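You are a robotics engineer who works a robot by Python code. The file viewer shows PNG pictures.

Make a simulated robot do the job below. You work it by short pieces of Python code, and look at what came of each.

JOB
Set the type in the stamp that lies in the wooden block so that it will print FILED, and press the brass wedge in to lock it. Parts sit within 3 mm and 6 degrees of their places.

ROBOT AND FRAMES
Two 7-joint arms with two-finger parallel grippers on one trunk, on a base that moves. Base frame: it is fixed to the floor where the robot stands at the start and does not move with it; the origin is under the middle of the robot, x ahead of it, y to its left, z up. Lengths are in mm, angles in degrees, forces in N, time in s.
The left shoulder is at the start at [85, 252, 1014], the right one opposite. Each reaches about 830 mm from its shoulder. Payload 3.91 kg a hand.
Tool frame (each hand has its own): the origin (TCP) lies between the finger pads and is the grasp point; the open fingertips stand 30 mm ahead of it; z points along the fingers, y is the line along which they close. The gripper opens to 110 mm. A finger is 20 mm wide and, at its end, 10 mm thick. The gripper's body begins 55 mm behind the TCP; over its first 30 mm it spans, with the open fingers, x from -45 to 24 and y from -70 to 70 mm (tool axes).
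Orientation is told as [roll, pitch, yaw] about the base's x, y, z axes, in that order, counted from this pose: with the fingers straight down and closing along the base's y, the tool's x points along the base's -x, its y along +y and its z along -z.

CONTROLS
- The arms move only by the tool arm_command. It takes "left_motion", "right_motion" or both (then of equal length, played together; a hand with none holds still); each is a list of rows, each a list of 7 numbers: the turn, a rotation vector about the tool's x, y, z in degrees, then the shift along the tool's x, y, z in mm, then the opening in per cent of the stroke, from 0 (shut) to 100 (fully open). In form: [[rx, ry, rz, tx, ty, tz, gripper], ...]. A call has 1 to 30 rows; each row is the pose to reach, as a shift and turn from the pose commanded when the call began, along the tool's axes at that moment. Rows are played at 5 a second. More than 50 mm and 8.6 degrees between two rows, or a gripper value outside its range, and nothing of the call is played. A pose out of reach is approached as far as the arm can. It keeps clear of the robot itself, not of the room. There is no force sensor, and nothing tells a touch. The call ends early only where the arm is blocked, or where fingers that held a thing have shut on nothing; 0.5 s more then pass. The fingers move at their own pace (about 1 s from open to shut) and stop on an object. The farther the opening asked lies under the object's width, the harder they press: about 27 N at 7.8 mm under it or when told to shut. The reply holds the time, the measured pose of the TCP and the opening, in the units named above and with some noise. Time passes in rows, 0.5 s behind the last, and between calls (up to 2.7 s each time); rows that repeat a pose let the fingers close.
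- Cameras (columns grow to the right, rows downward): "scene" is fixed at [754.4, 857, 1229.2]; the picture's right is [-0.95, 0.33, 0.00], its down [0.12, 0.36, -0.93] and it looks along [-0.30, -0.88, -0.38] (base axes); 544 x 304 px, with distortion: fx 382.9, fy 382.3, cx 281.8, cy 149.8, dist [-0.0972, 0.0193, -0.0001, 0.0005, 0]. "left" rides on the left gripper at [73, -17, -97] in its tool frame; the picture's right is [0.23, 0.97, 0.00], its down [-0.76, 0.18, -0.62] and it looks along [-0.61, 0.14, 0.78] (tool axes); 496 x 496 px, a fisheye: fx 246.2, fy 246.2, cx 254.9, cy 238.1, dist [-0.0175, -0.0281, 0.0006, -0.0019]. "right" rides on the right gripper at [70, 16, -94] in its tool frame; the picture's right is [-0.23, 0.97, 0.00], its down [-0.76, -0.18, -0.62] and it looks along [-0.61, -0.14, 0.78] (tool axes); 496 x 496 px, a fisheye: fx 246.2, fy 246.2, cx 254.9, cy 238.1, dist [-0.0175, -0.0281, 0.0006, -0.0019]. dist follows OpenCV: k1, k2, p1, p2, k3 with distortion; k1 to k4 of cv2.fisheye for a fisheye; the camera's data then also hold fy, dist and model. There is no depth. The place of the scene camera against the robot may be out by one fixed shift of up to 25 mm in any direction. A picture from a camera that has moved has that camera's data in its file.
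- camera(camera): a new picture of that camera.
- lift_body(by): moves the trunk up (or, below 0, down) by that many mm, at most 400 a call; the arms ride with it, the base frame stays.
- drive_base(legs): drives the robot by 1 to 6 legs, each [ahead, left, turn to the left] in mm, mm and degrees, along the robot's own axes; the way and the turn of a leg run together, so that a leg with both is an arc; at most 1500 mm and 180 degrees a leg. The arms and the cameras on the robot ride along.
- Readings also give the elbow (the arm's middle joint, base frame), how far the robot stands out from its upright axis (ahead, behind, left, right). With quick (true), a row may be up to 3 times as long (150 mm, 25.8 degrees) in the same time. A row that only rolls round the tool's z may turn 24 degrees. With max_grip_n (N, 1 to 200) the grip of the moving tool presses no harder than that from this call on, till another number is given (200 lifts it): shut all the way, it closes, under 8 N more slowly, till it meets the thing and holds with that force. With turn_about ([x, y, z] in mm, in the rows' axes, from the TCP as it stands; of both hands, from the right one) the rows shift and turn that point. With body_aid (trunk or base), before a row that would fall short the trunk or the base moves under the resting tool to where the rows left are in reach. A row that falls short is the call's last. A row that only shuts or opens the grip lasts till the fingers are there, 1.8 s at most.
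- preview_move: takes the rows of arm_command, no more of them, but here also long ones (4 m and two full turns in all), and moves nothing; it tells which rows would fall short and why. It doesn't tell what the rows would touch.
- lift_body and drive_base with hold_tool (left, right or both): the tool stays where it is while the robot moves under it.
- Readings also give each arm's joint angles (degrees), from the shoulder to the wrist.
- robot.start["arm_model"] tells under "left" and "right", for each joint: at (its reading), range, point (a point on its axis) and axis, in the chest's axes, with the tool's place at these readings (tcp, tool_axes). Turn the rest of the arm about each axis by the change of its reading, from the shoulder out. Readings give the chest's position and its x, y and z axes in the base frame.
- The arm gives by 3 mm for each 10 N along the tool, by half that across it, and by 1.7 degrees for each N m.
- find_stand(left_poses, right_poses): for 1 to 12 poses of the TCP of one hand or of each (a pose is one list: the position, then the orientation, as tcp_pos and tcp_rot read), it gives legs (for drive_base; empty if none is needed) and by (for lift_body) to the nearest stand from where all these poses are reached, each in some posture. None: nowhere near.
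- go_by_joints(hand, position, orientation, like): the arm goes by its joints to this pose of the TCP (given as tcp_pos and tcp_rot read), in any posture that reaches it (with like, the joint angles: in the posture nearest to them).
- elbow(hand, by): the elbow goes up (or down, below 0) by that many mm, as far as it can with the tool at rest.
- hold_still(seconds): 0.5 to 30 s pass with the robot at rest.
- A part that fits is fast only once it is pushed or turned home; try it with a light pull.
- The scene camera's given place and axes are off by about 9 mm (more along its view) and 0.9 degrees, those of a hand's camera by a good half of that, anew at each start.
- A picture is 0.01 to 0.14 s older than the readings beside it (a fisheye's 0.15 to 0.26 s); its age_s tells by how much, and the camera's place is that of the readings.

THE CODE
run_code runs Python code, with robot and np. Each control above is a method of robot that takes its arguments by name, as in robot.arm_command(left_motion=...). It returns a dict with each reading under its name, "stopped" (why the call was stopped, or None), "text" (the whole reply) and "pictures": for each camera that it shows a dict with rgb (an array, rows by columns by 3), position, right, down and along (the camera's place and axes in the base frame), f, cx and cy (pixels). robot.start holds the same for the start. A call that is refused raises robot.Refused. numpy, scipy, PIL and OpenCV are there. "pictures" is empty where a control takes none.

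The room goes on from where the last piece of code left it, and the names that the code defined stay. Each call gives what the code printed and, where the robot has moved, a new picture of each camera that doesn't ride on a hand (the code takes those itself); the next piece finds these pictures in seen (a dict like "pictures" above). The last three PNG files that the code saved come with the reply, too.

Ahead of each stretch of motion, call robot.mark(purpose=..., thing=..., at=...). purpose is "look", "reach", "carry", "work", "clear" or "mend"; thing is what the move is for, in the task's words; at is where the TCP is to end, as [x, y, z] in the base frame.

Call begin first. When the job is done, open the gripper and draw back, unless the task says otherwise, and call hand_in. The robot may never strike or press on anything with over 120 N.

Request:
begin()

```text
The code runs in /workdir/runs/start0.
time_s: 0.0
left_tcp_pos: [402.8, 380.0, 1101.3]
left_tcp_rot: [0.0, -0.2, 0.0]
left_opening: 109.9
left_joint angles: [26.3, 123.9, 35.4, 104.2, 129.3, -101.8, 32.0]
left_elbow: [136.3, 518.0, 1207.4]
right_tcp_pos: [431.0, -28.8, 1149.2]
right_tcp_rot: [0.0, -0.2, 0.0]
right_opening: 109.9
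right_joint angles: [156.8, 11.9, -73.1, 81.2, -59.9, 115.2, -99.1]
right_elbow: [362.4, -293.1, 1195.2]
trunk travel left (down, up): [-273.0, 241.0]
robot x, y, heading: [1.3, 0.4, 0.2]
stands out: [478.0, 319.0, 598.0, 365.0]
chest position: [68.7, 0.4, 1025.1]
chest axes: [[0.8192, 0.0, -0.5735], [0.0, 1.0, 0.0], [0.5735, 0.0, 0.8192]]
at 0 s; pictures: scene
```

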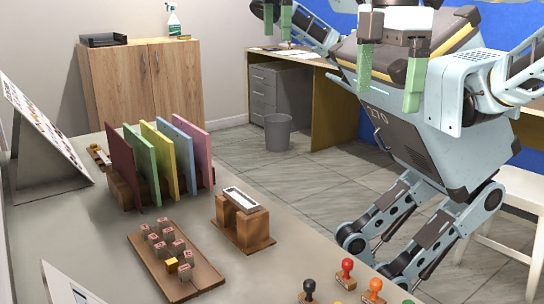

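```python
from PIL import Image
import cv2, json
print(robot.start.keys())
print(robot.start['text'])
print(robot.start['arm_model'])
P={}
for c in ['scene','left','right']:
    r=robot.camera(camera=c)
    p=r['pictures'][c]; P[c]=p
    print(c,{k:v for k,v in p.items() if k!='rgb'})
    im=Image.fromarray(p['rgb']); s=3 if c=='scene' else 2
    im.resize((im.width*s,im.height*s),Image.LANCZOS).save(c+'.png')
```

```text
dict_keys(['stopped', 'text', 'time_s', 'left_tcp_pos', 'left_tcp_rot', 'left_opening', 'left_joint angles', 'left_elbow', 'right_tcp_pos', 'right_tcp_rot', 'right_opening', 'right_joint angles', 'right_elbow', 'trunk travel left (down, up)', 'robot x, y, heading', 'stands out', 'chest position', 'chest axes', 'pictures', 'arm_model'])
time_s: 0.0
left_tcp_pos: [402.8, 380.0, 1101.3]
left_tcp_rot: [0.0, -0.2, 0.0]
left_opening: 109.9
left_joint angles: [26.3, 123.9, 35.4, 104.2, 129.3, -101.8, 32.0]
left_elbow: [136.3, 518.0, 1207.4]
right_tcp_pos: [431.0, -28.8, 1149.2]
right_tcp_rot: [0.0, -0.2, 0.0]
right_opening: 109.9
right_joint angles: [156.8, 11.9, -73.1, 81.2, -59.9, 115.2, -99.1]
right_elbow: [362.4, -293.1, 1195.2]
trunk travel left (down, up): [-273.0, 241.0]
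robot x, y, heading: [1.3, 0.4, 0.2]
stands out: [478.0, 319.0, 598.0, 365.0]
chest position: [68.7, 0.4, 1025.1]
chest axes: [[0.8192, 0.0, -0.5735], [0.0, 1.0, 0.0], [0.5735, 0.0, 0.8192]]
{'left': {'at': [26.34, 123.94, 35.37, 104.16, 129.34, -101.77, 31.96], 'range': [[-66.0, 170.0], [-23.0, 147.0], [-147.0, 147.0], [2.0, 144.0], [-164.0, 164.0], [-115.0, 115.0], [-172.0, 172.0]], 'point': [[20.0, 182.0, 0.0], [20.0, 252.0, 0.0], [-4.7, 334.8, 50.0], [-46.9, 518.4, 190.3], [5.0, 489.4, 274.1], [122.5, 381.5, 409.0], [154.1, 381.5, 364.0]], 'axis': [[0.0, -1.0, 0.0], [0.8961, 0.0, 0.4438], [0.2478, -0.8296, -0.5004], [0.8189, 0.4553, -0.3494], [-0.5626, 0.5164, -0.6457], [-0.4313, -0.8496, -0.3037], [-0.5758, 0.0, 0.8176]], 'slides': [False, False, False, False, False, False, False], 'tcp': [231.9, 381.5, 253.7], 'tool_axes': [[-0.8176, -0.0022, -0.5758], [-0.0018, 1.0, -0.0013], [0.5758, 0.0, -0.8176]]}, 'right': {'at': [156.75, 11.88, -73.12, 81.19, -59.86, 115.16, -99.08], 'range': [[-66.0, 170.0], [-23.0, 147.0], [-147.0, 147.0], [2.0, 144.0], [-164.0, 164.0], [-115.0, 115.0], [-172.0, 172.0]], 'point': [[20.0, -182.0, 0.0], [20.0, -252.0, 0.0], [58.6, -272.6, 89.8], [142.9, -292.4, 308.1], [142.7, -215.0, 375.6], [116.0, -28.2, 465.4], [147.6, -28.2, 420.4]], 'axis': [[0.0, -1.0, 0.0], [0.9188, 0.0, -0.3947], [0.3863, -0.2059, 0.8991], [-0.9028, -0.2842, 0.3228], [-0.1277, 0.8938, 0.4298], [-0.8085, 0.1573, -0.5672], [0.5743, 0.0, -0.8186]], 'slides': [False, False, False, False, False, False, False], 'tcp': [225.1, -28.2, 309.9], 'tool_axes': [[-0.8186, -0.0005, -0.5743], [-0.0004, 1.0, -0.0002], [0.5743, 0.0, -0.8186]]}}
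scene {'position': array([ 754.4,  857. , 1229.2]), 'right': array([-0.9456,  0.3253,  0.    ]), 'down': array([ 0.1224,  0.3558, -0.9265]), 'along': array([-0.3014, -0.8761, -0.3763]), 'f': 382.9, 'cx': 281.8, 'cy': 149.8, 'fy': 382.3, 'dist': array([-0.0972,  0.0193, -0.0001,  0.0005,  0.    ]), 'model': 'radial', 'age_s': 0.112}
left {'position': array([ 330. ,  363.4, 1196.3]), 'right': array([-2.292e-01,  9.734e-01, -1.000e-04]), 'down': array([0.7591, 0.1787, 0.626 ]), 'along': array([ 0.6094,  0.1434, -0.7798]), 'f': 246.2, 'cx': 254.9, 'cy': 238.1, 'fy': 246.2, 'dist': array([-0.0175, -0.0281,  0.0006, -0.0019]), 'model': 'fisheye', 'age_s': 0.176}
right {'position': array([ 360.9,  -12.3, 1243.8]), 'right': array([0.2281, 0.9737, 0.0011]), 'down': array([ 0.7606, -0.1789,  0.6243]), 'along': array([ 0.608 , -0.1416, -0.7813]), 'f': 246.2, 'cx': 254.9, 'cy': 238.1, 'fy': 246.2, 'dist': array([-0.0175, -0.0281,  0.0006, -0.0019]), 'model': 'fisheye', 'age_s': 0.231}
at 0 s; pictures: scene.png, left.png, right.png
```

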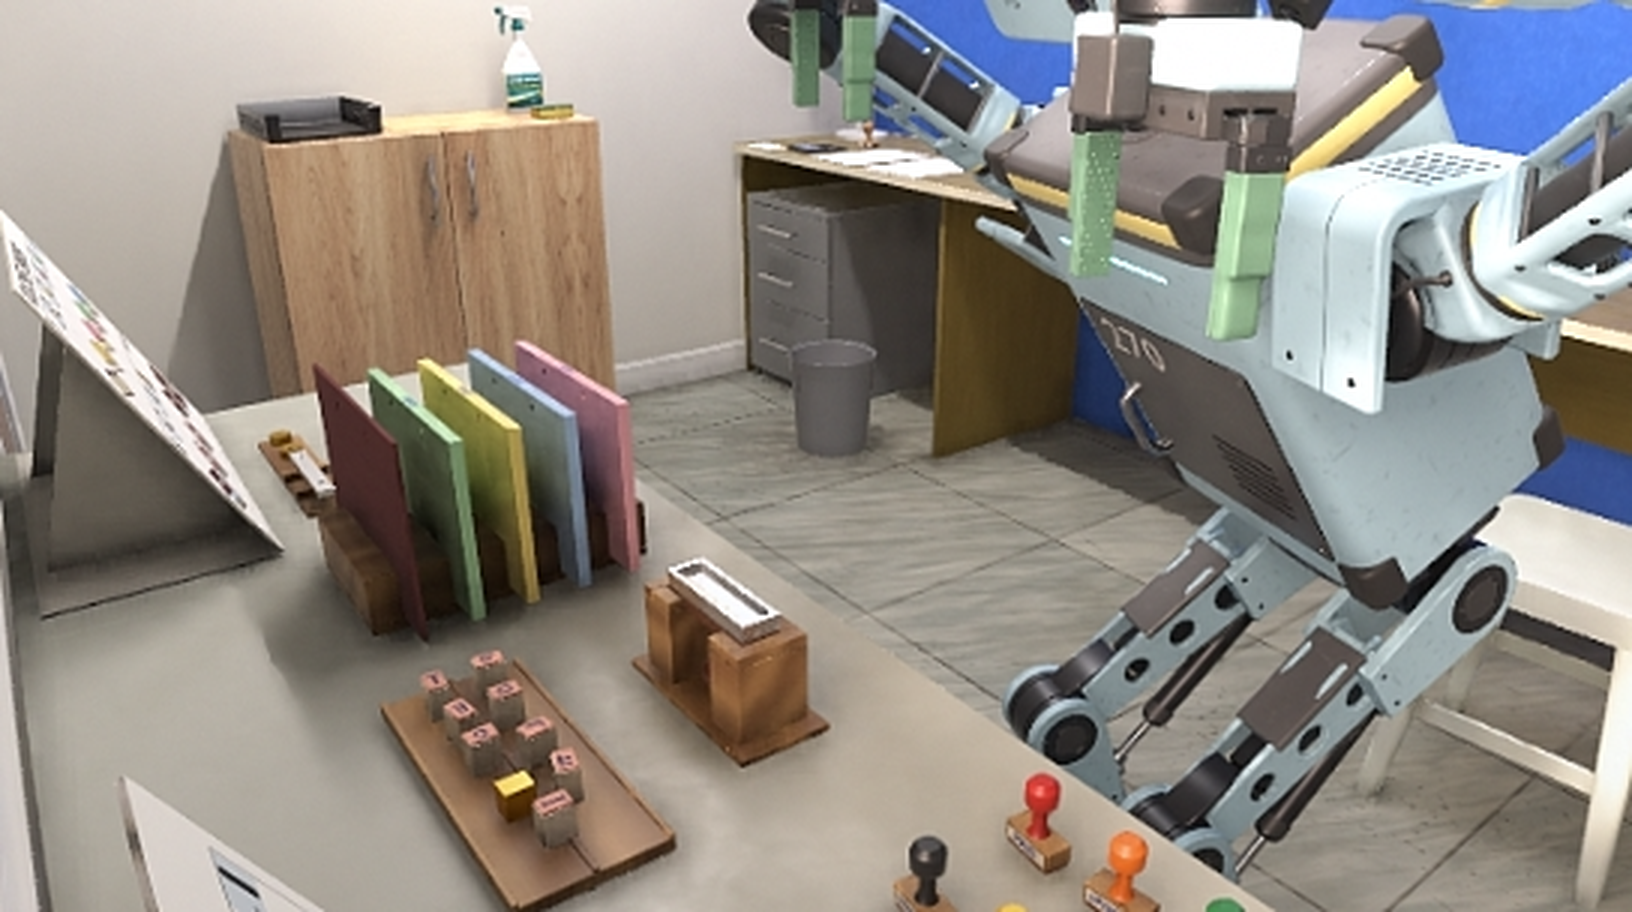

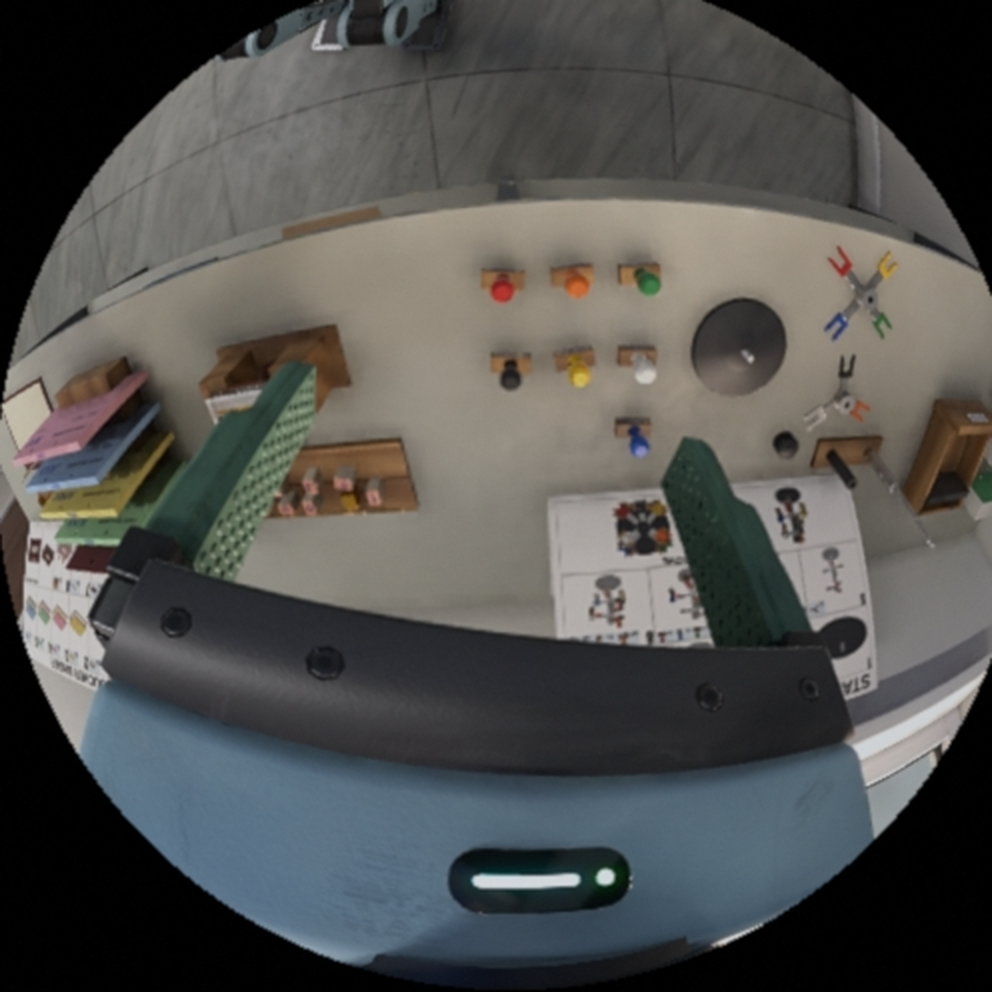

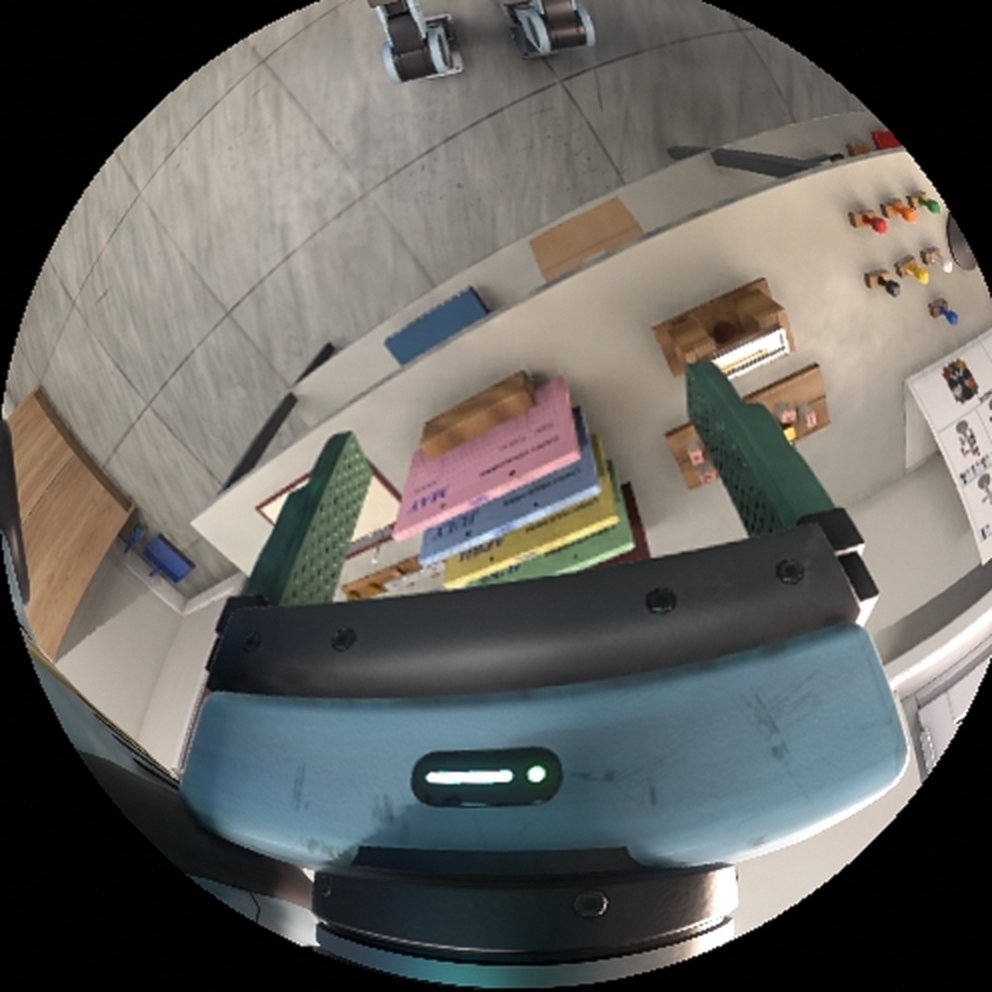

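```python
from scipy.spatial.transform import Rotation as Rot
from scipy.optimize import least_squares
def KD(p):
    return np.array([[p['f'],0,p['cx']],[0,p.get('fy',p['f']),p['cy']],[0,0,1.]]), np.array(p['dist'],float)
def camR(p):
    M=np.array([p['right'],p['down'],p['along']],float).T
    u,s,vt=np.linalg.svd(M); return u@vt
def ray(p,uv):
    K,D=KD(p); a=np.array(uv,float).reshape(-1,1,2)
    if p['model']=='fisheye':
        x=(a[0,0,0]-K[0,2])/K[0,0]; y=(a[0,0,1]-K[1,2])/K[1,1]
        td=np.hypot(x,y); t=td
        for i in range(30):
            f=t*(1+D[0]*t**2+D[1]*t**4+D[2]*t**6+D[3]*t**8)-td
            t-=f/(1+3*D[0]*t**2+5*D[1]*t**4+7*D[2]*t**6+9*D[3]*t**8)
        d=np.array([np.sin(t)*x/max(td,1e-9),np.sin(t)*y/max(td,1e-9),np.cos(t)])
    else:
        n=cv2.undistortPoints(a,K,D)[0,0]; d=np.array([n[0],n[1],1.])
    d=camR(p)@d; return d/np.linalg.norm(d)
def proj(p,X):
    K,D=KD(p); X=np.atleast_2d(np.array(X,float)); c=(X-p['position'])@camR(p)
    if p['model']=='fisheye':
        r=np.hypot(c[:,0],c[:,1]); t=np.arctan2(r,c[:,2]); td=t*(1+D[0]*t**2+D[1]*t**4+D[2]*t**6+D[3]*t**8)
        return np.stack([K[0,0]*td*c[:,0]/np.maximum(r,1e-9)+K[0,2],K[1,1]*td*c[:,1]/np.maximum(r,1e-9)+K[1,2]],1)
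    return cv2.projectPoints(c,np.zeros(3),np.zeros(3),K,D)[0][:,0]
def onz(p,uv,z):
    d=ray(p,uv); return p['position']+d*(z-p['position'][2])/d[2]
def tri(obs):
    A=np.zeros((3,3));b=np.zeros(3)
    for p,uv in obs:
        d=ray(p,uv); M=np.eye(3)-np.outer(d,d); A+=M; b+=M@p['position']
    X=np.linalg.solve(A,b)
    return X,[np.round(proj(p,X)[0]-uv,1) for p,uv in obs]
def crop(p,box,s,name,grid=True,step=10):
    from PIL import ImageDraw
    rgb=p['rgb'] if isinstance(p,dict) else p
    im=Image.fromarray(np.clip(rgb,0,255).astype(np.uint8)).crop(box); im=im.resize((im.width*s,im.height*s),Image.BICUBIC)
    if grid:
        d=ImageDraw.Draw(im)
        for x in range((box[0]//step+1)*step,box[2],step):
            X=(x-box[0]+.5)*s; d.line([X,0,X,8],fill=(255,255,0)); d.text((X+2,8),str(x),fill=(255,255,0))
        for y in range((box[1]//step+1)*step,box[3],step):
            Y=(y-box[1]+.5)*s; d.line([0,Y,8,Y],fill=(255,255,0)); d.text((10,Y-5),str(y),fill=(255,255,0))
    if name: im.save(name)
    return im
def avgpic(c,n=6):
    ps=[robot.camera(camera=c)['pictures'][c] for i in range(n)]
    p=dict(ps[-1]); p['rgb']=np.mean([q['rgb'].astype(float) for q in ps],0)
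    for k in ['position','right','down','along']: p[k]=np.mean([q[k] for q in ps],0)
    return p
np.set_printoptions(precision=2,suppress=True)
S0=avgpic('scene',8); L0=avgpic('left'); R0=avgpic('right')
crop(S0,(115,175,290,304),8,'a.png')
crop(L0,(90,150,220,270),8,'b.png')
crop(R0,(315,130,435,250),8,'c.png')
```

```text
at 0 s; pictures: a.png, b.png, c.png
```

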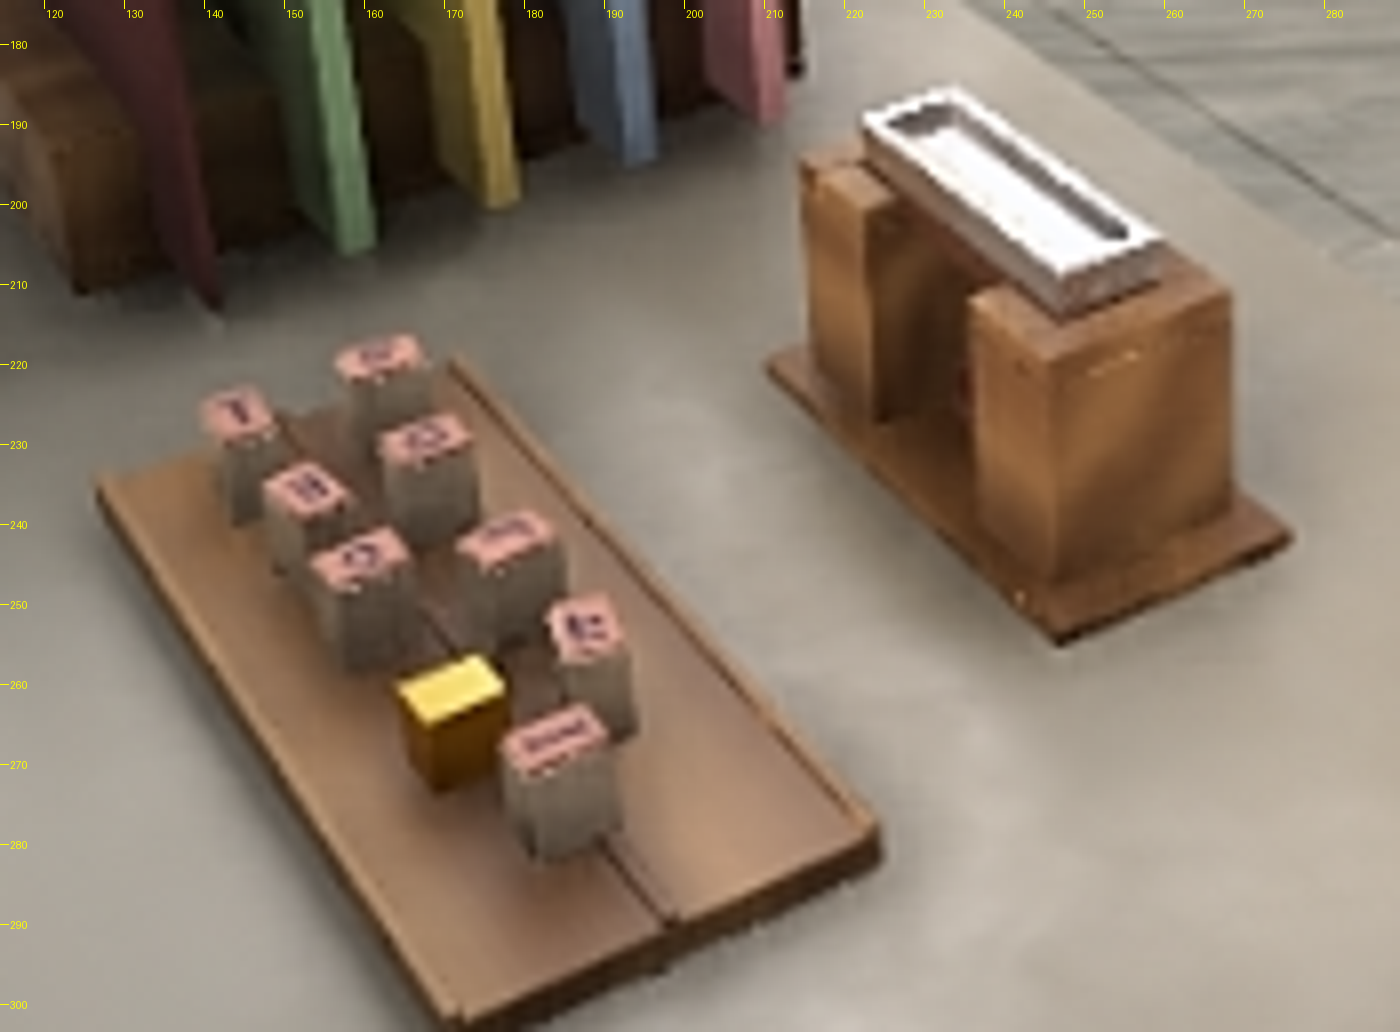

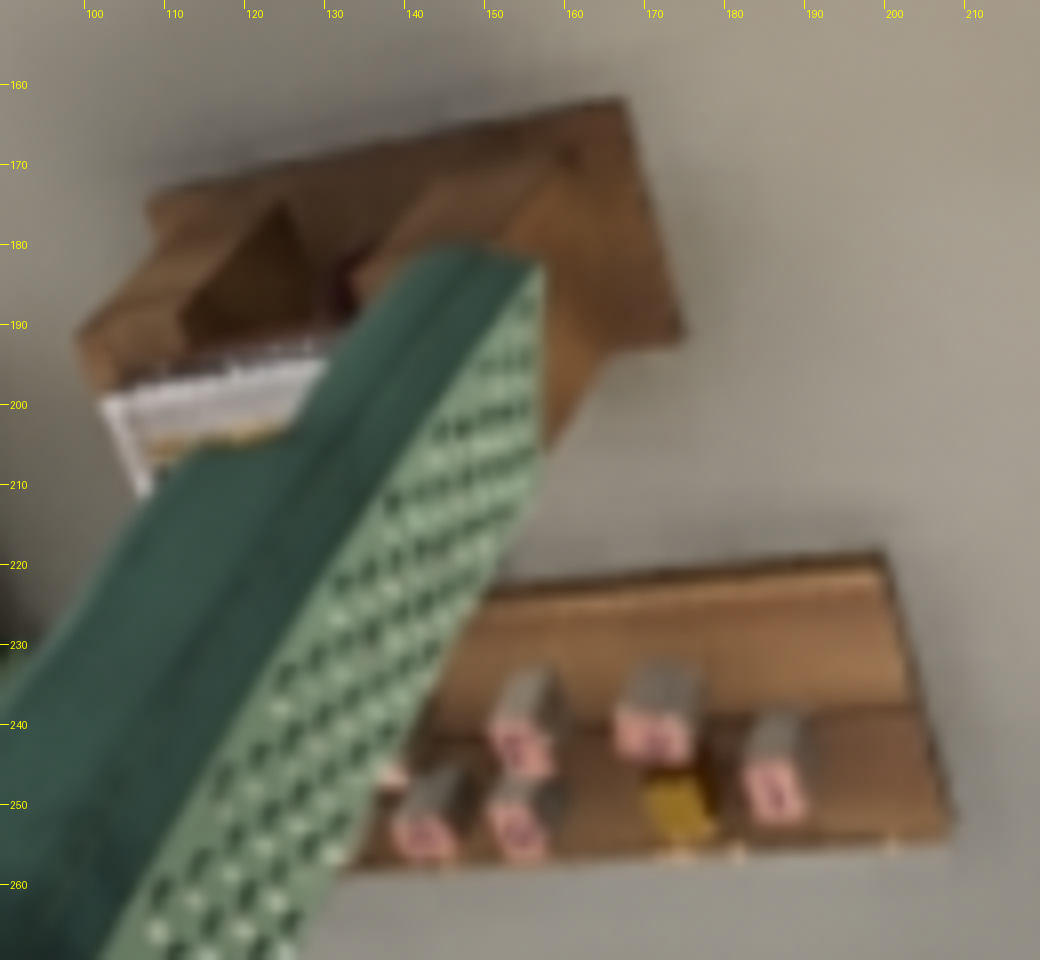

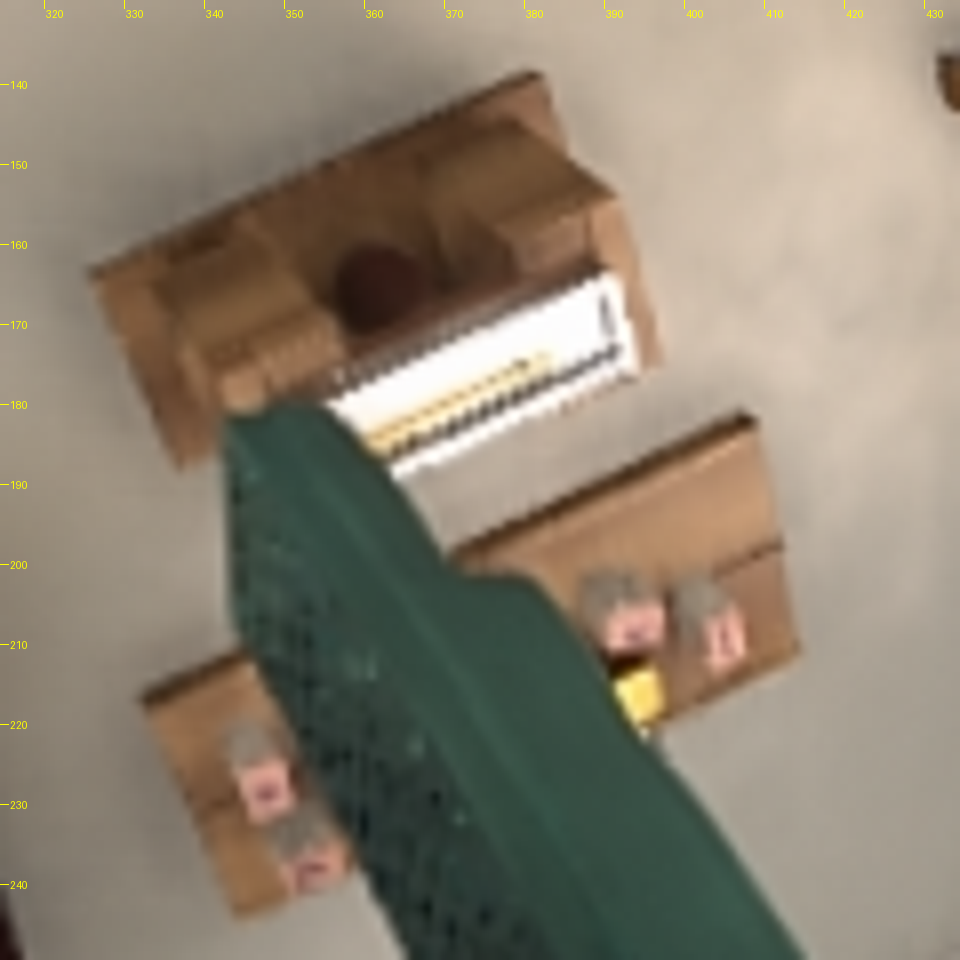

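```python
pts={
'I':[(S0,(183.8,266.8)),(L0,(186.3,248.3)),(R0,(405,209.3))],
't2':[(S0,(187.8,252.8)),(L0,(171.5,241.4)),(R0,(393.7,207.8))],
'wedge':[(S0,(171,260.6)),(L0,(174.4,250.8)),(R0,(394.3,216.6))],
'baseNL':[(S0,(276,241.3)),(L0,(167.5,161.9)),(R0,(382,138.5))],
'baseFL':[(S0,(246.8,254)),(L0,(175,192))],
'trayNL':[(S0,(224.4,277.5)),(L0,(199.5,220)),(R0,(409,182.6))],
'stampNR':[(S0,(233.3,185.2)),(L0,(102,199.7))],
'stampNL':[(S0,(260,204.3)),(R0,(391.5,163.5))],
'stampFL':[(S0,(247,209.3)),(R0,(394.3,176))],
't3':[(S0,(177.6,241.8)),(L0,(154.5,243))],
't4':[(S0,(159.6,244.4)),(L0,(154.2,253.4))],
't5':[(S0,(152.8,235.6)),(L0,(142.6,254))],
't6':[(S0,(161.8,219)),(R0,(347.6,228))],
't7':[(S0,(144.2,226)),(R0,(353.5,237.5))],
}
for k,v in pts.items(): print(k,*tri(v))
```

```text
I [729.92 293.09 778.44] [array([8., 3.]), array([0.2, 2.4]), array([-1.9,  3.7])]
t2 [718.17 256.04 778.79] [array([7.8, 3.3]), array([-0.1,  2.8]), array([-2. ,  3.7])]
wedge [750.32 263.5  774.2 ] [array([7.9, 3.2]), array([0.3, 2.6]), array([-2. ,  3.7])]
baseNL [538.13 230.4  750.68] [array([6.1, 1.3]), array([-0.9,  4. ]), array([-2.1,  1.7])]
baseFL [610.06 243.83 741.5 ] [array([3.7, 2.9]), array([-3. ,  3.1])]
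trayNL [663.08 312.63 753.55] [array([7.3, 2.5]), array([-0.7,  3.2]), array([-1.8,  2.3])]
stampNR [603.6  104.32 826.46] [array([2.9, 3.3]), array([-3. ,  3.7])]
stampNL [568.56 212.09 835.87] [array([4.9, 1.2]), array([-1.2,  4.8])]
stampFL [598.11 221.19 834.59] [array([4.9, 1.4]), array([-1.1,  4.6])]
t3 [741.35 204.75 772.99] [array([3.1, 3.4]), array([-2.4,  2.9])]
t4 [776.45 202.75 773.2 ] [array([3. , 3.4]), array([-2.1,  2.7])]
t5 [788.07 169.12 773.37] [array([3. , 3.6]), array([-2.2,  2.9])]
t6 [759.44 129.63 783.26] [array([6.4, 3.6]), array([-0.8,  6.2])]
t7 [795.69 146.85 782.85] [array([6.8, 4.1]), array([-0.8,  6.2])]
at 0 s; pictures: none, as the robot has not moved
```

```python
for k,v in pts.items():
    if len(v)==3: print(k,*tri(v[1:]))
crop(S0,(0,60,272,304),5,'a.png')
poses=[[730,290,800,0,0,0],[790,150,800,0,0,0],[790,150,800,0,0,90],[790,150,800,0,0,-90],[590,160,860,0,0,0],[590,160,860,0,0,90],[590,160,860,0,0,-90],[790,150,800,0,0,180]]
for p in poses:
    for h in ['left','right']:
        try:
            r=robot.find_stand(**{h+'_poses':[p]}); print(h,p,r['text'])
        except Exception as e: print(e)
```

```text
I [714.68 293.52 785.58] [array([ 0. , -0.4]), array([0.1, 0.3])]
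t2 [704.01 257.67 784.48] [array([ 0. , -0.1]), array([0. , 0.1])]
wedge [734.03 264.36 781.67] [array([ 0. , -0.2]), array([0.1, 0.1])]
baseNL [529.97 233.06 755.26] [array([-0.1,  1.4]), array([-0.4, -1.2])]
trayNL [652.46 313.96 758.18] [array([-0. ,  0.7]), array([-0.2, -0.6])]
left [730, 290, 800, 0, 0, 0] legs: [[150.0, 0.0, 0.0]]
by: 0.0
right [730, 290, 800, 0, 0, 0] legs: [[150.0, 150.0, 0.0], [0.0, 0.0, 30.0]]
by: 0.0
left [790, 150, 800, 0, 0, 0] legs: [[225.0, 0.0, 0.0]]
by: 0.0
right [790, 150, 800, 0, 0, 0] legs: [[225.0, 75.0, 0.0], [0.0, 0.0, 15.0]]
by: 0.0
left [790, 150, 800, 0, 0, 90] legs: [[225.0, 0.0, 0.0]]
by: 0.0
right [790, 150, 800, 0, 0, 90] legs: [[225.0, 75.0, 0.0], [0.0, 0.0, 15.0]]
by: 0.0
left [790, 150, 800, 0, 0, -90] legs: [[225.0, 0.0, 0.0]]
by: 0.0
right [790, 150, 800, 0, 0, -90] legs: [[225.0, 75.0, 0.0], [0.0, 0.0, 15.0]]
by: 0.0
left [590, 160, 860, 0, 0, 0] legs: []
by: 0.0
right [590, 160, 860, 0, 0, 0] legs: [[75.0, 150.0, 0.0]]
by: 0.0
left [590, 160, 860, 0, 0, 90] legs: []
by: 0.0
right [590, 160, 860, 0, 0, 90] legs: [[75.0, 150.0, 0.0]]
by: 0.0
left [590, 160, 860, 0, 0, -90] legs: []
by: 0.0
right [590, 160, 860, 0, 0, -90] legs: [[75.0, 150.0, 0.0]]
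by: 0.0
left [790, 150, 800, 0, 0, 180] legs: [[225.0, 0.0, 0.0]]
by: 0.0
right [790, 150, 800, 0, 0, 180] legs: [[225.0, 75.0, 0.0], [0.0, 0.0, 15.0]]
by: 0.0
at 0 s; pictures: scene, a.png
```

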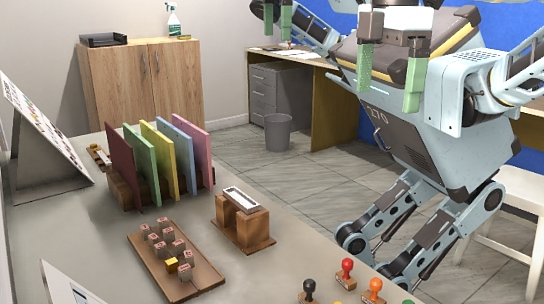

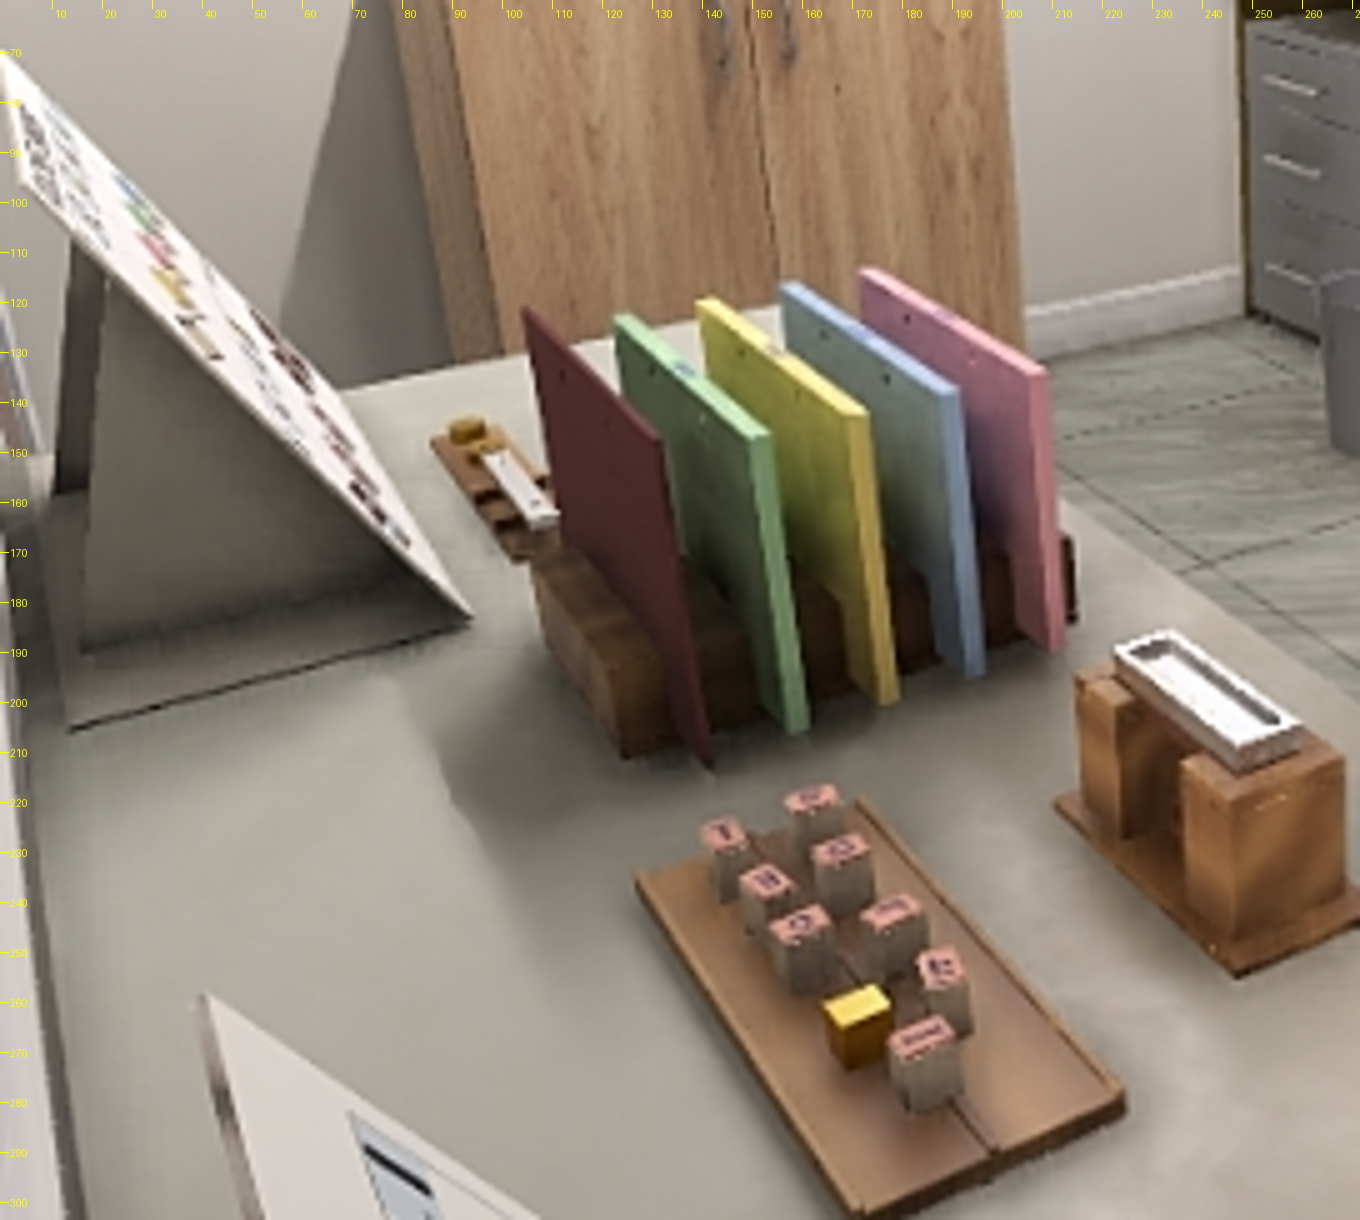

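```python
def shifted(p,x):
    q=dict(p); q['position']=p['position']+x[:3]; Rm=Rot.from_rotvec(np.radians(x[3:6])).as_matrix()
    for k in ['right','down','along']: q[k]=Rm@p[k]
    return q
keys=list(pts)
def res(x):
    m={id(S0):shifted(S0,x[:6]),id(L0):shifted(L0,x[6:12]),id(R0):shifted(R0,x[12:18])}
    out=[x[:3]/15,x[3:6]/0.6,x[6:9]/3,x[9:12]/.35,x[12:15]/3,x[15:18]/.35]
    for i,k in enumerate(keys):
        X=x[18+3*i:21+3*i]
        for p,uv in pts[k]: out.append((proj(m[id(p)],X)[0]-uv)/0.6)
    return np.concatenate(out)
x0=np.concatenate([np.zeros(18)]+[tri(pts[k])[0] for k in keys])
s=least_squares(res,x0); print(s.x[:18],s.cost)
for i,k in enumerate(keys): print(k,s.x[18+3*i:21+3*i])
Sx=s.x[:6]; S0c=shifted(S0,Sx)
def ortho(p,xr,yr,z,s,name=None,step=50):
    # x up, y left
    from PIL import ImageDraw
    xs=np.arange(xr[1],xr[0],-1/s); ys=np.arange(yr[1],yr[0],-1/s)
    X,Y=np.meshgrid(xs,ys,indexing='ij'); uv=proj(p,np.stack([X.ravel(),Y.ravel(),np.full(X.size,z)],1)).astype(np.float32)
    im=cv2.remap(np.asarray(p['rgb'],np.float32),uv[:,0].reshape(X.shape),uv[:,1].reshape(X.shape),cv2.INTER_CUBIC)
    I=Image.fromarray(np.clip(im,0,255).astype(np.uint8)); d=ImageDraw.Draw(I)
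    for x in np.arange(np.ceil(xr[0]/step)*step,xr[1],step):
        d.line([0,(xr[1]-x)*s,10,(xr[1]-x)*s],fill=(255,255,0)); d.text((12,(xr[1]-x)*s-5),'%d'%x,fill=(255,255,0))
        for y in np.arange(np.ceil(yr[0]/step)*step,yr[1],step):
            a,b=(yr[1]-y)*s,(xr[1]-x)*s; d.ellipse([a-1,b-1,a+1,b+1],fill=(0,255,255))
    for y in np.arange(np.ceil(yr[0]/step)*step,yr[1],step):
        d.line([(yr[1]-y)*s,0,(yr[1]-y)*s,10],fill=(255,255,0)); d.text(((yr[1]-y)*s+2,10),'%d'%y,fill=(255,255,0))
    if name: I.save(name)
    return I
ortho(L0,(300,1100),(-300,700),750,1,'a.png')
ortho(S0c,(300,1100),(-300,700),750,1,'b.png')
ortho(S0c,(660,820),(90,330),783,5,'c.png',10)
```

```text
[-15.12 -13.4  -17.37   0.39   0.53  -0.39   3.72   1.6   -2.77   0.31
   0.05   0.24  -3.12  -1.07   3.47  -0.07  -0.23   0.16] 11.141969527604996
I [720.26 299.02 780.35]
t2 [708.89 262.44 780.2 ]
wedge [740.   269.7  776.01]
baseNL [533.05 237.32 749.39]
baseFL [598.91 257.77 748.36]
trayNL [655.01 318.65 755.63]
stampNR [591.92 123.88 830.34]
stampNL [560.51 219.   830.54]
stampFL [589.49 227.83 829.93]
t3 [723.59 221.19 779.67]
t4 [756.79 219.6  780.02]
t5 [767.63 187.5  780.27]
t6 [746.53 133.48 780.32]
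t7 [781.98 150.3  780.55]
at 0 s; pictures: a.png, b.png, c.png
```

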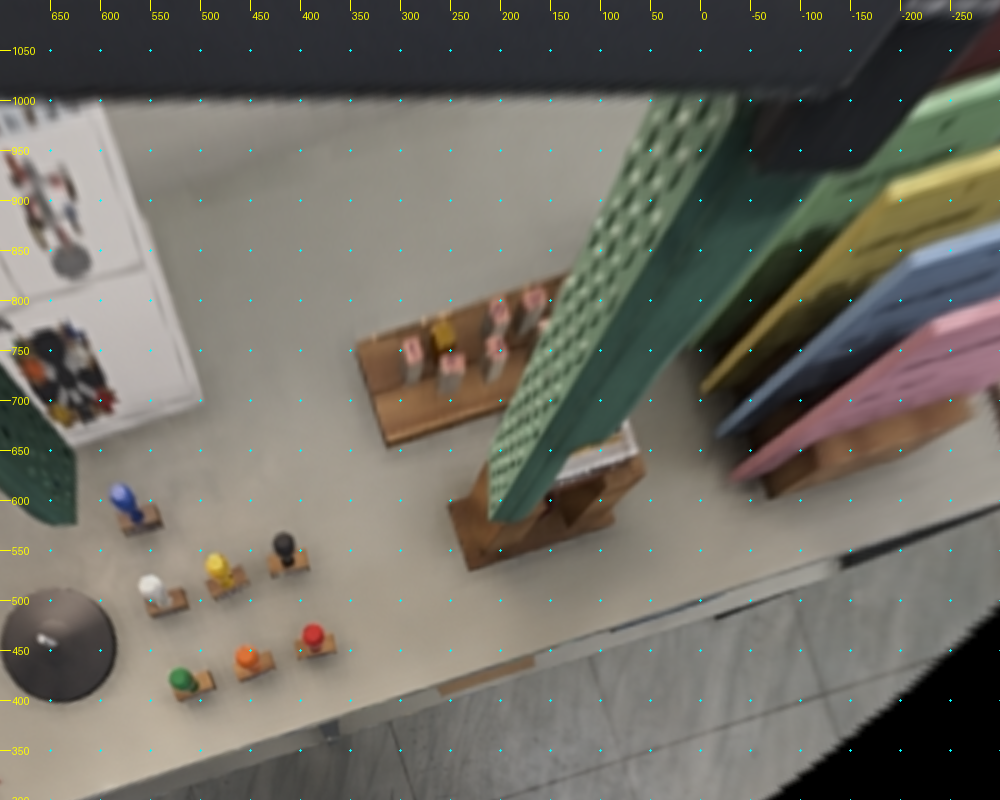

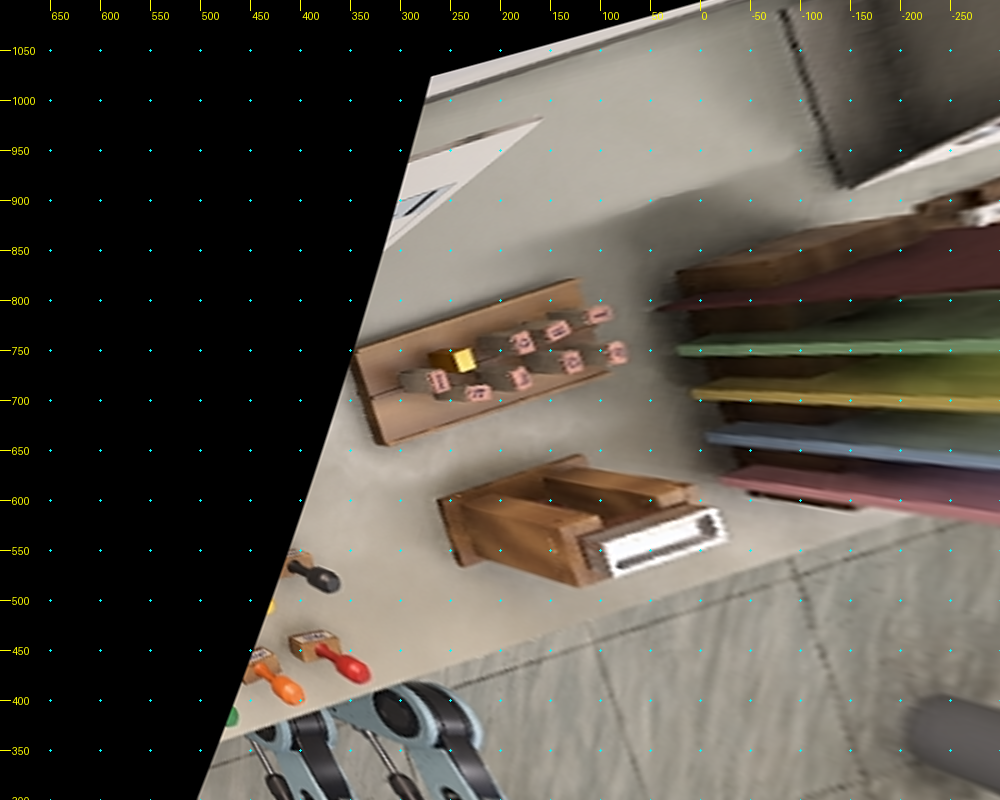

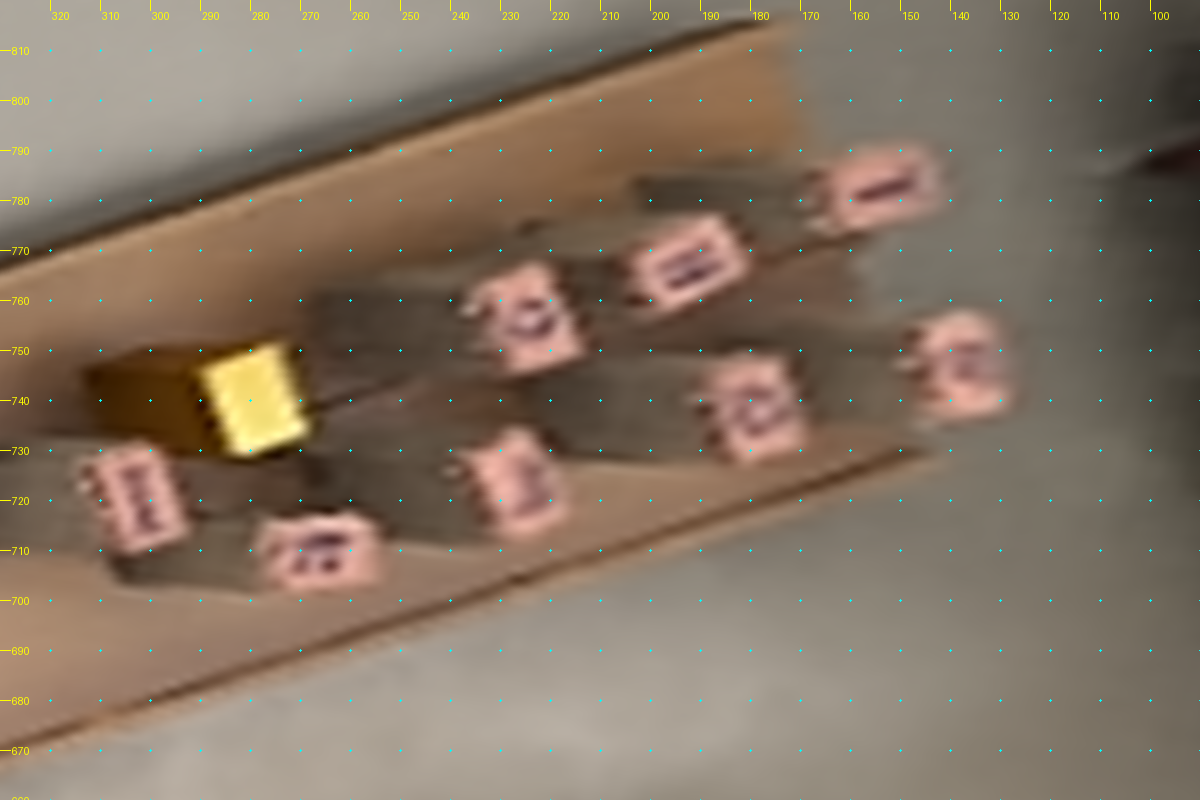

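```python
crop(S0,(320,100,544,304),5,'a.png')
crop(R0,(160,0,340,160),6,'b.png')
TH=np.radians(16.5); U=np.array([np.cos(TH),np.sin(TH),0]); V=np.array([-np.sin(TH),np.cos(TH),0]); Z=np.array([0,0,1.])
def uv_(X): X=np.array(X); return np.array([X@U,X@V,X[2]])
def xy_(u,v,z): return u*U+v*V+z*Z
for i,k in enumerate(keys): print(k,uv_(s.x[18+3*i:21+3*i]))
print('knee',tri([(S0c,(337,232)),(R0,(208,40))]))
X=tri([(S0c,(208,134)),(R0,(290,228))]);print('pink top',X,uv_(X[0]))
X=tri([(S0c,(153,146)),(R0,(317,272))]);print('green top',X,uv_(X[0]))
for e in [(250,186),(300,222),(400,292)]: print(uv_(onz(S0c,e,748)))
L=[list(xy_(u,v,z))+[0,0,y] for (u,v,z,y) in [(792,-80,800,-73),(792,-80,800,106),(780,85,800,-73),(780,85,800,106),(600,-40,850,-73),(600,40,850,106),(780,0,900,16)]]
print(robot.find_stand(left_poses=L)['text'])
print(robot.find_stand(right_poses=L)['text'])
```

```text
I [775.53  82.14 780.35]
t2 [754.24  50.3  780.2 ]
wedge [786.13  48.42 776.01]
baseNL [578.5   76.16 749.39]
baseFL [647.46  77.06 748.36]
trayNL [718.53 119.49 755.63]
stampNR [602.72 -49.34 830.34]
stampNL [599.62  50.79 830.54]
stampFL [629.92  51.02 829.93]
t3 [756.62   6.57 779.67]
t4 [788.    -4.38 780.02]
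t5 [789.27 -38.24 780.27]
t6 [753.7  -84.04 780.32]
t7 [792.46 -77.98 780.55]
knee (array([ 201.33, -114.83,  469.38]), [array([-1.5,  0.1]), array([ 0.3, -1.4])])
pink top (array([619.05, -10.13, 903.17]), [array([0.3, 0.2]), array([-0.1,  0.5])]) [ 590.68 -185.53  903.17]
green top (array([745.49,  29.82, 902.52]), [array([0.6, 0.5]), array([-0.1,  0.8])]) [ 723.26 -183.14  902.52]
[ 494.64 -160.54  748.  ]
[493.43  46.59 748.  ]
[489.72 316.57 748.  ]
legs: [[225.0, 0.0, 0.0]]
by: 0.0
legs: [[150.0, 150.0, 0.0], [0.0, 0.0, 30.0]]
by: 0.0
at 0 s; pictures: scene, a.png, b.png
```

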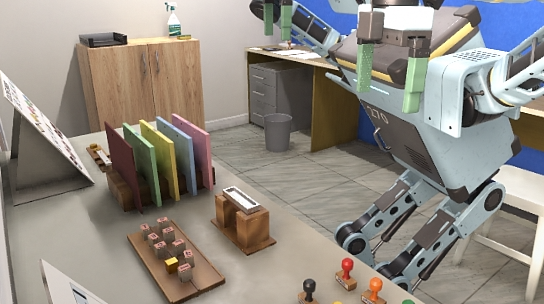

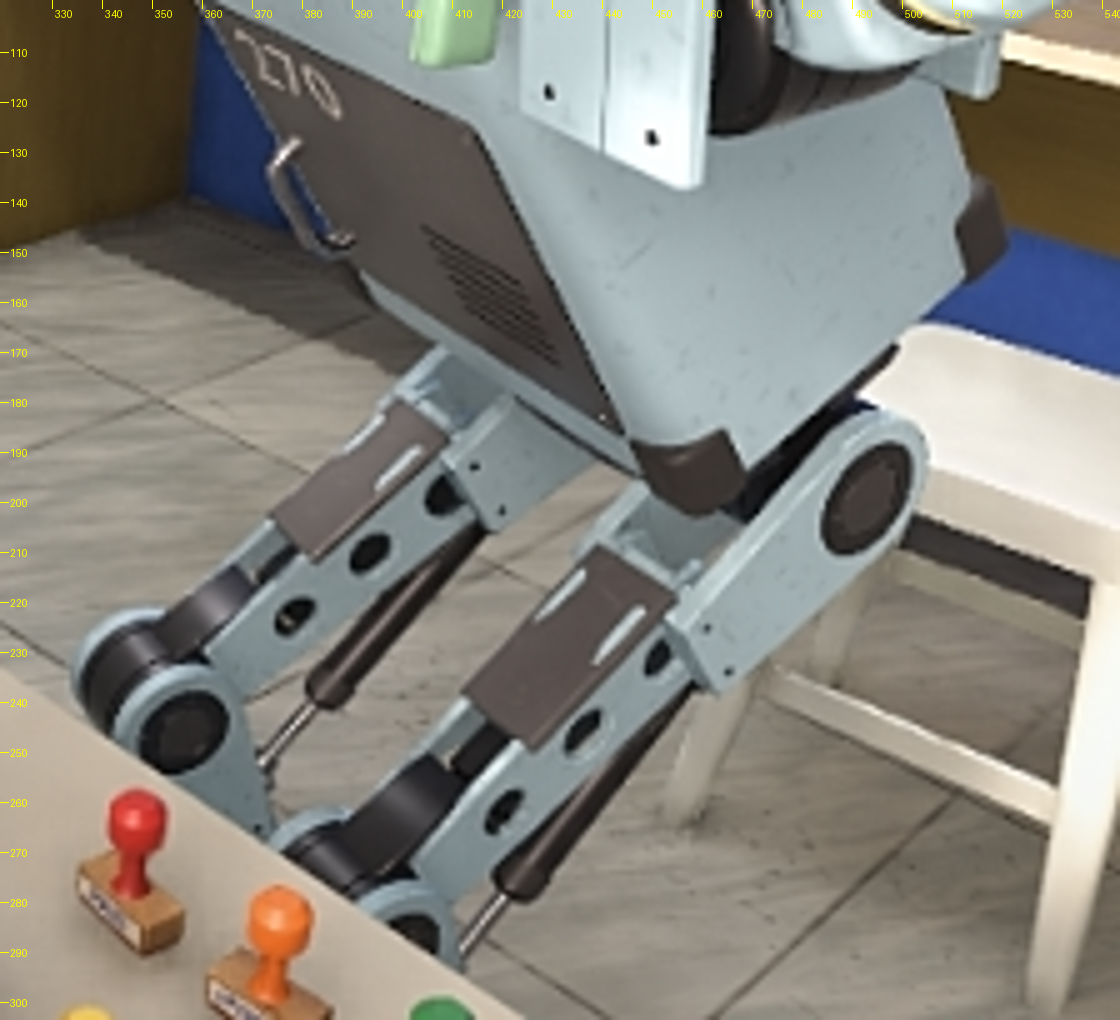

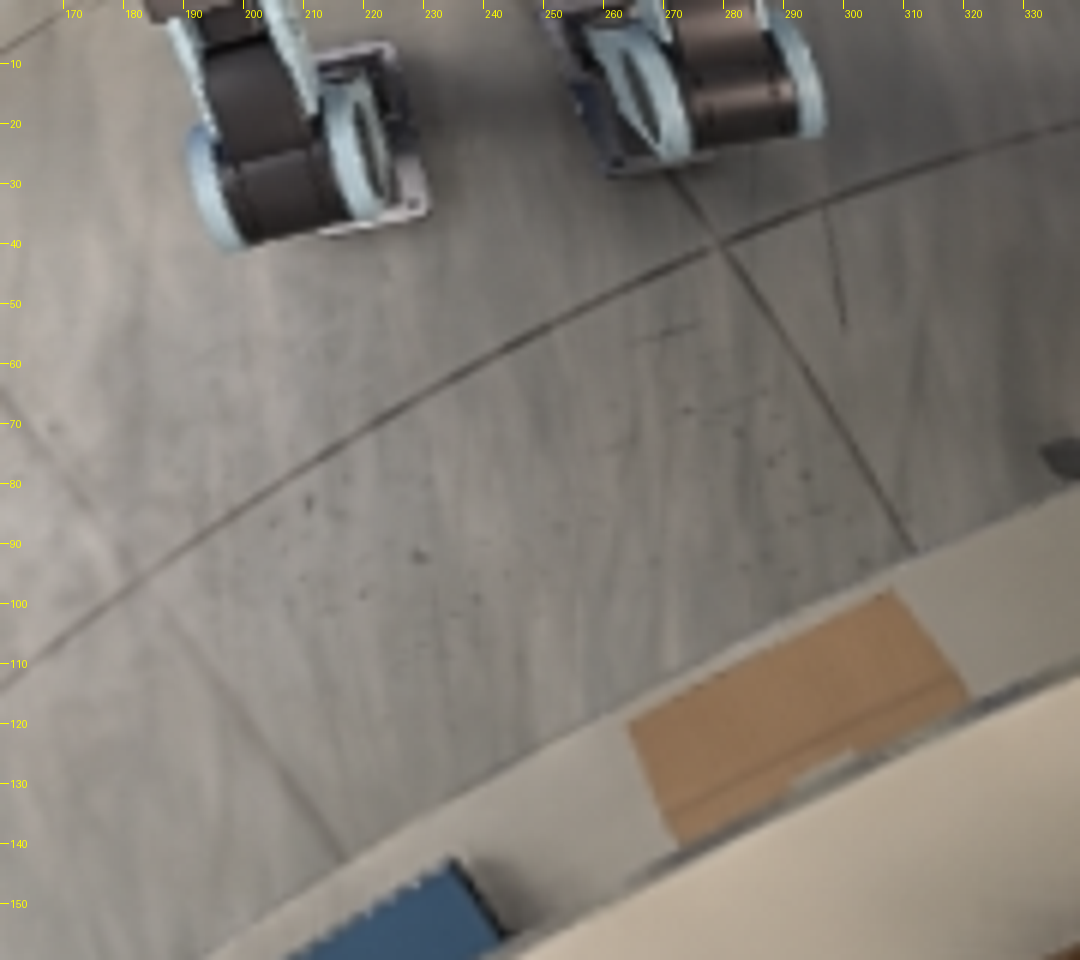

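```python
robot.mark(purpose='reach',thing='type on the tray',at=[613,340,1101])
r=robot.drive_base(legs=[[210,-40,0]])
print(r['text'])
r=robot.camera(camera='left'); print(r['text'])
L1=avgpic('left');R1=avgpic('right')
crop(L1,(0,0,496,496),2,'a.png',step=50); crop(R1,(0,0,496,496),2,'b.png',step=50)
```

```text
time_s: 2.0
left_tcp_pos: [614.3, 341.4, 1098.7]
left_tcp_rot: [0.0, -0.1, 0.1]
left_opening: 109.9
left_joint angles: [26.3, 123.9, 35.4, 104.2, 129.3, -101.8, 32.0]
left_elbow: [346.0, 480.1, 1210.3]
right_tcp_pos: [640.5, -68.1, 1149.4]
right_tcp_rot: [0.0, -0.1, 0.1]
right_opening: 109.9
right_joint angles: [156.7, 11.9, -73.1, 81.2, -59.9, 115.2, -99.1]
right_elbow: [571.0, -332.5, 1195.7]
trunk travel left (down, up): [-273.0, 241.0]
robot x, y, heading: [211.3, -41.9, -0.2]
stands out: [478.0, 319.0, 598.0, 365.0]
chest position: [279.1, -40.5, 1025.4]
chest axes: [[0.8189, 0.0011, -0.574], [-0.0013, 1.0, 0.0001], [0.574, 0.0006, 0.8189]]
taken
at 2 s; pictures: scene, a.png, b.png
```

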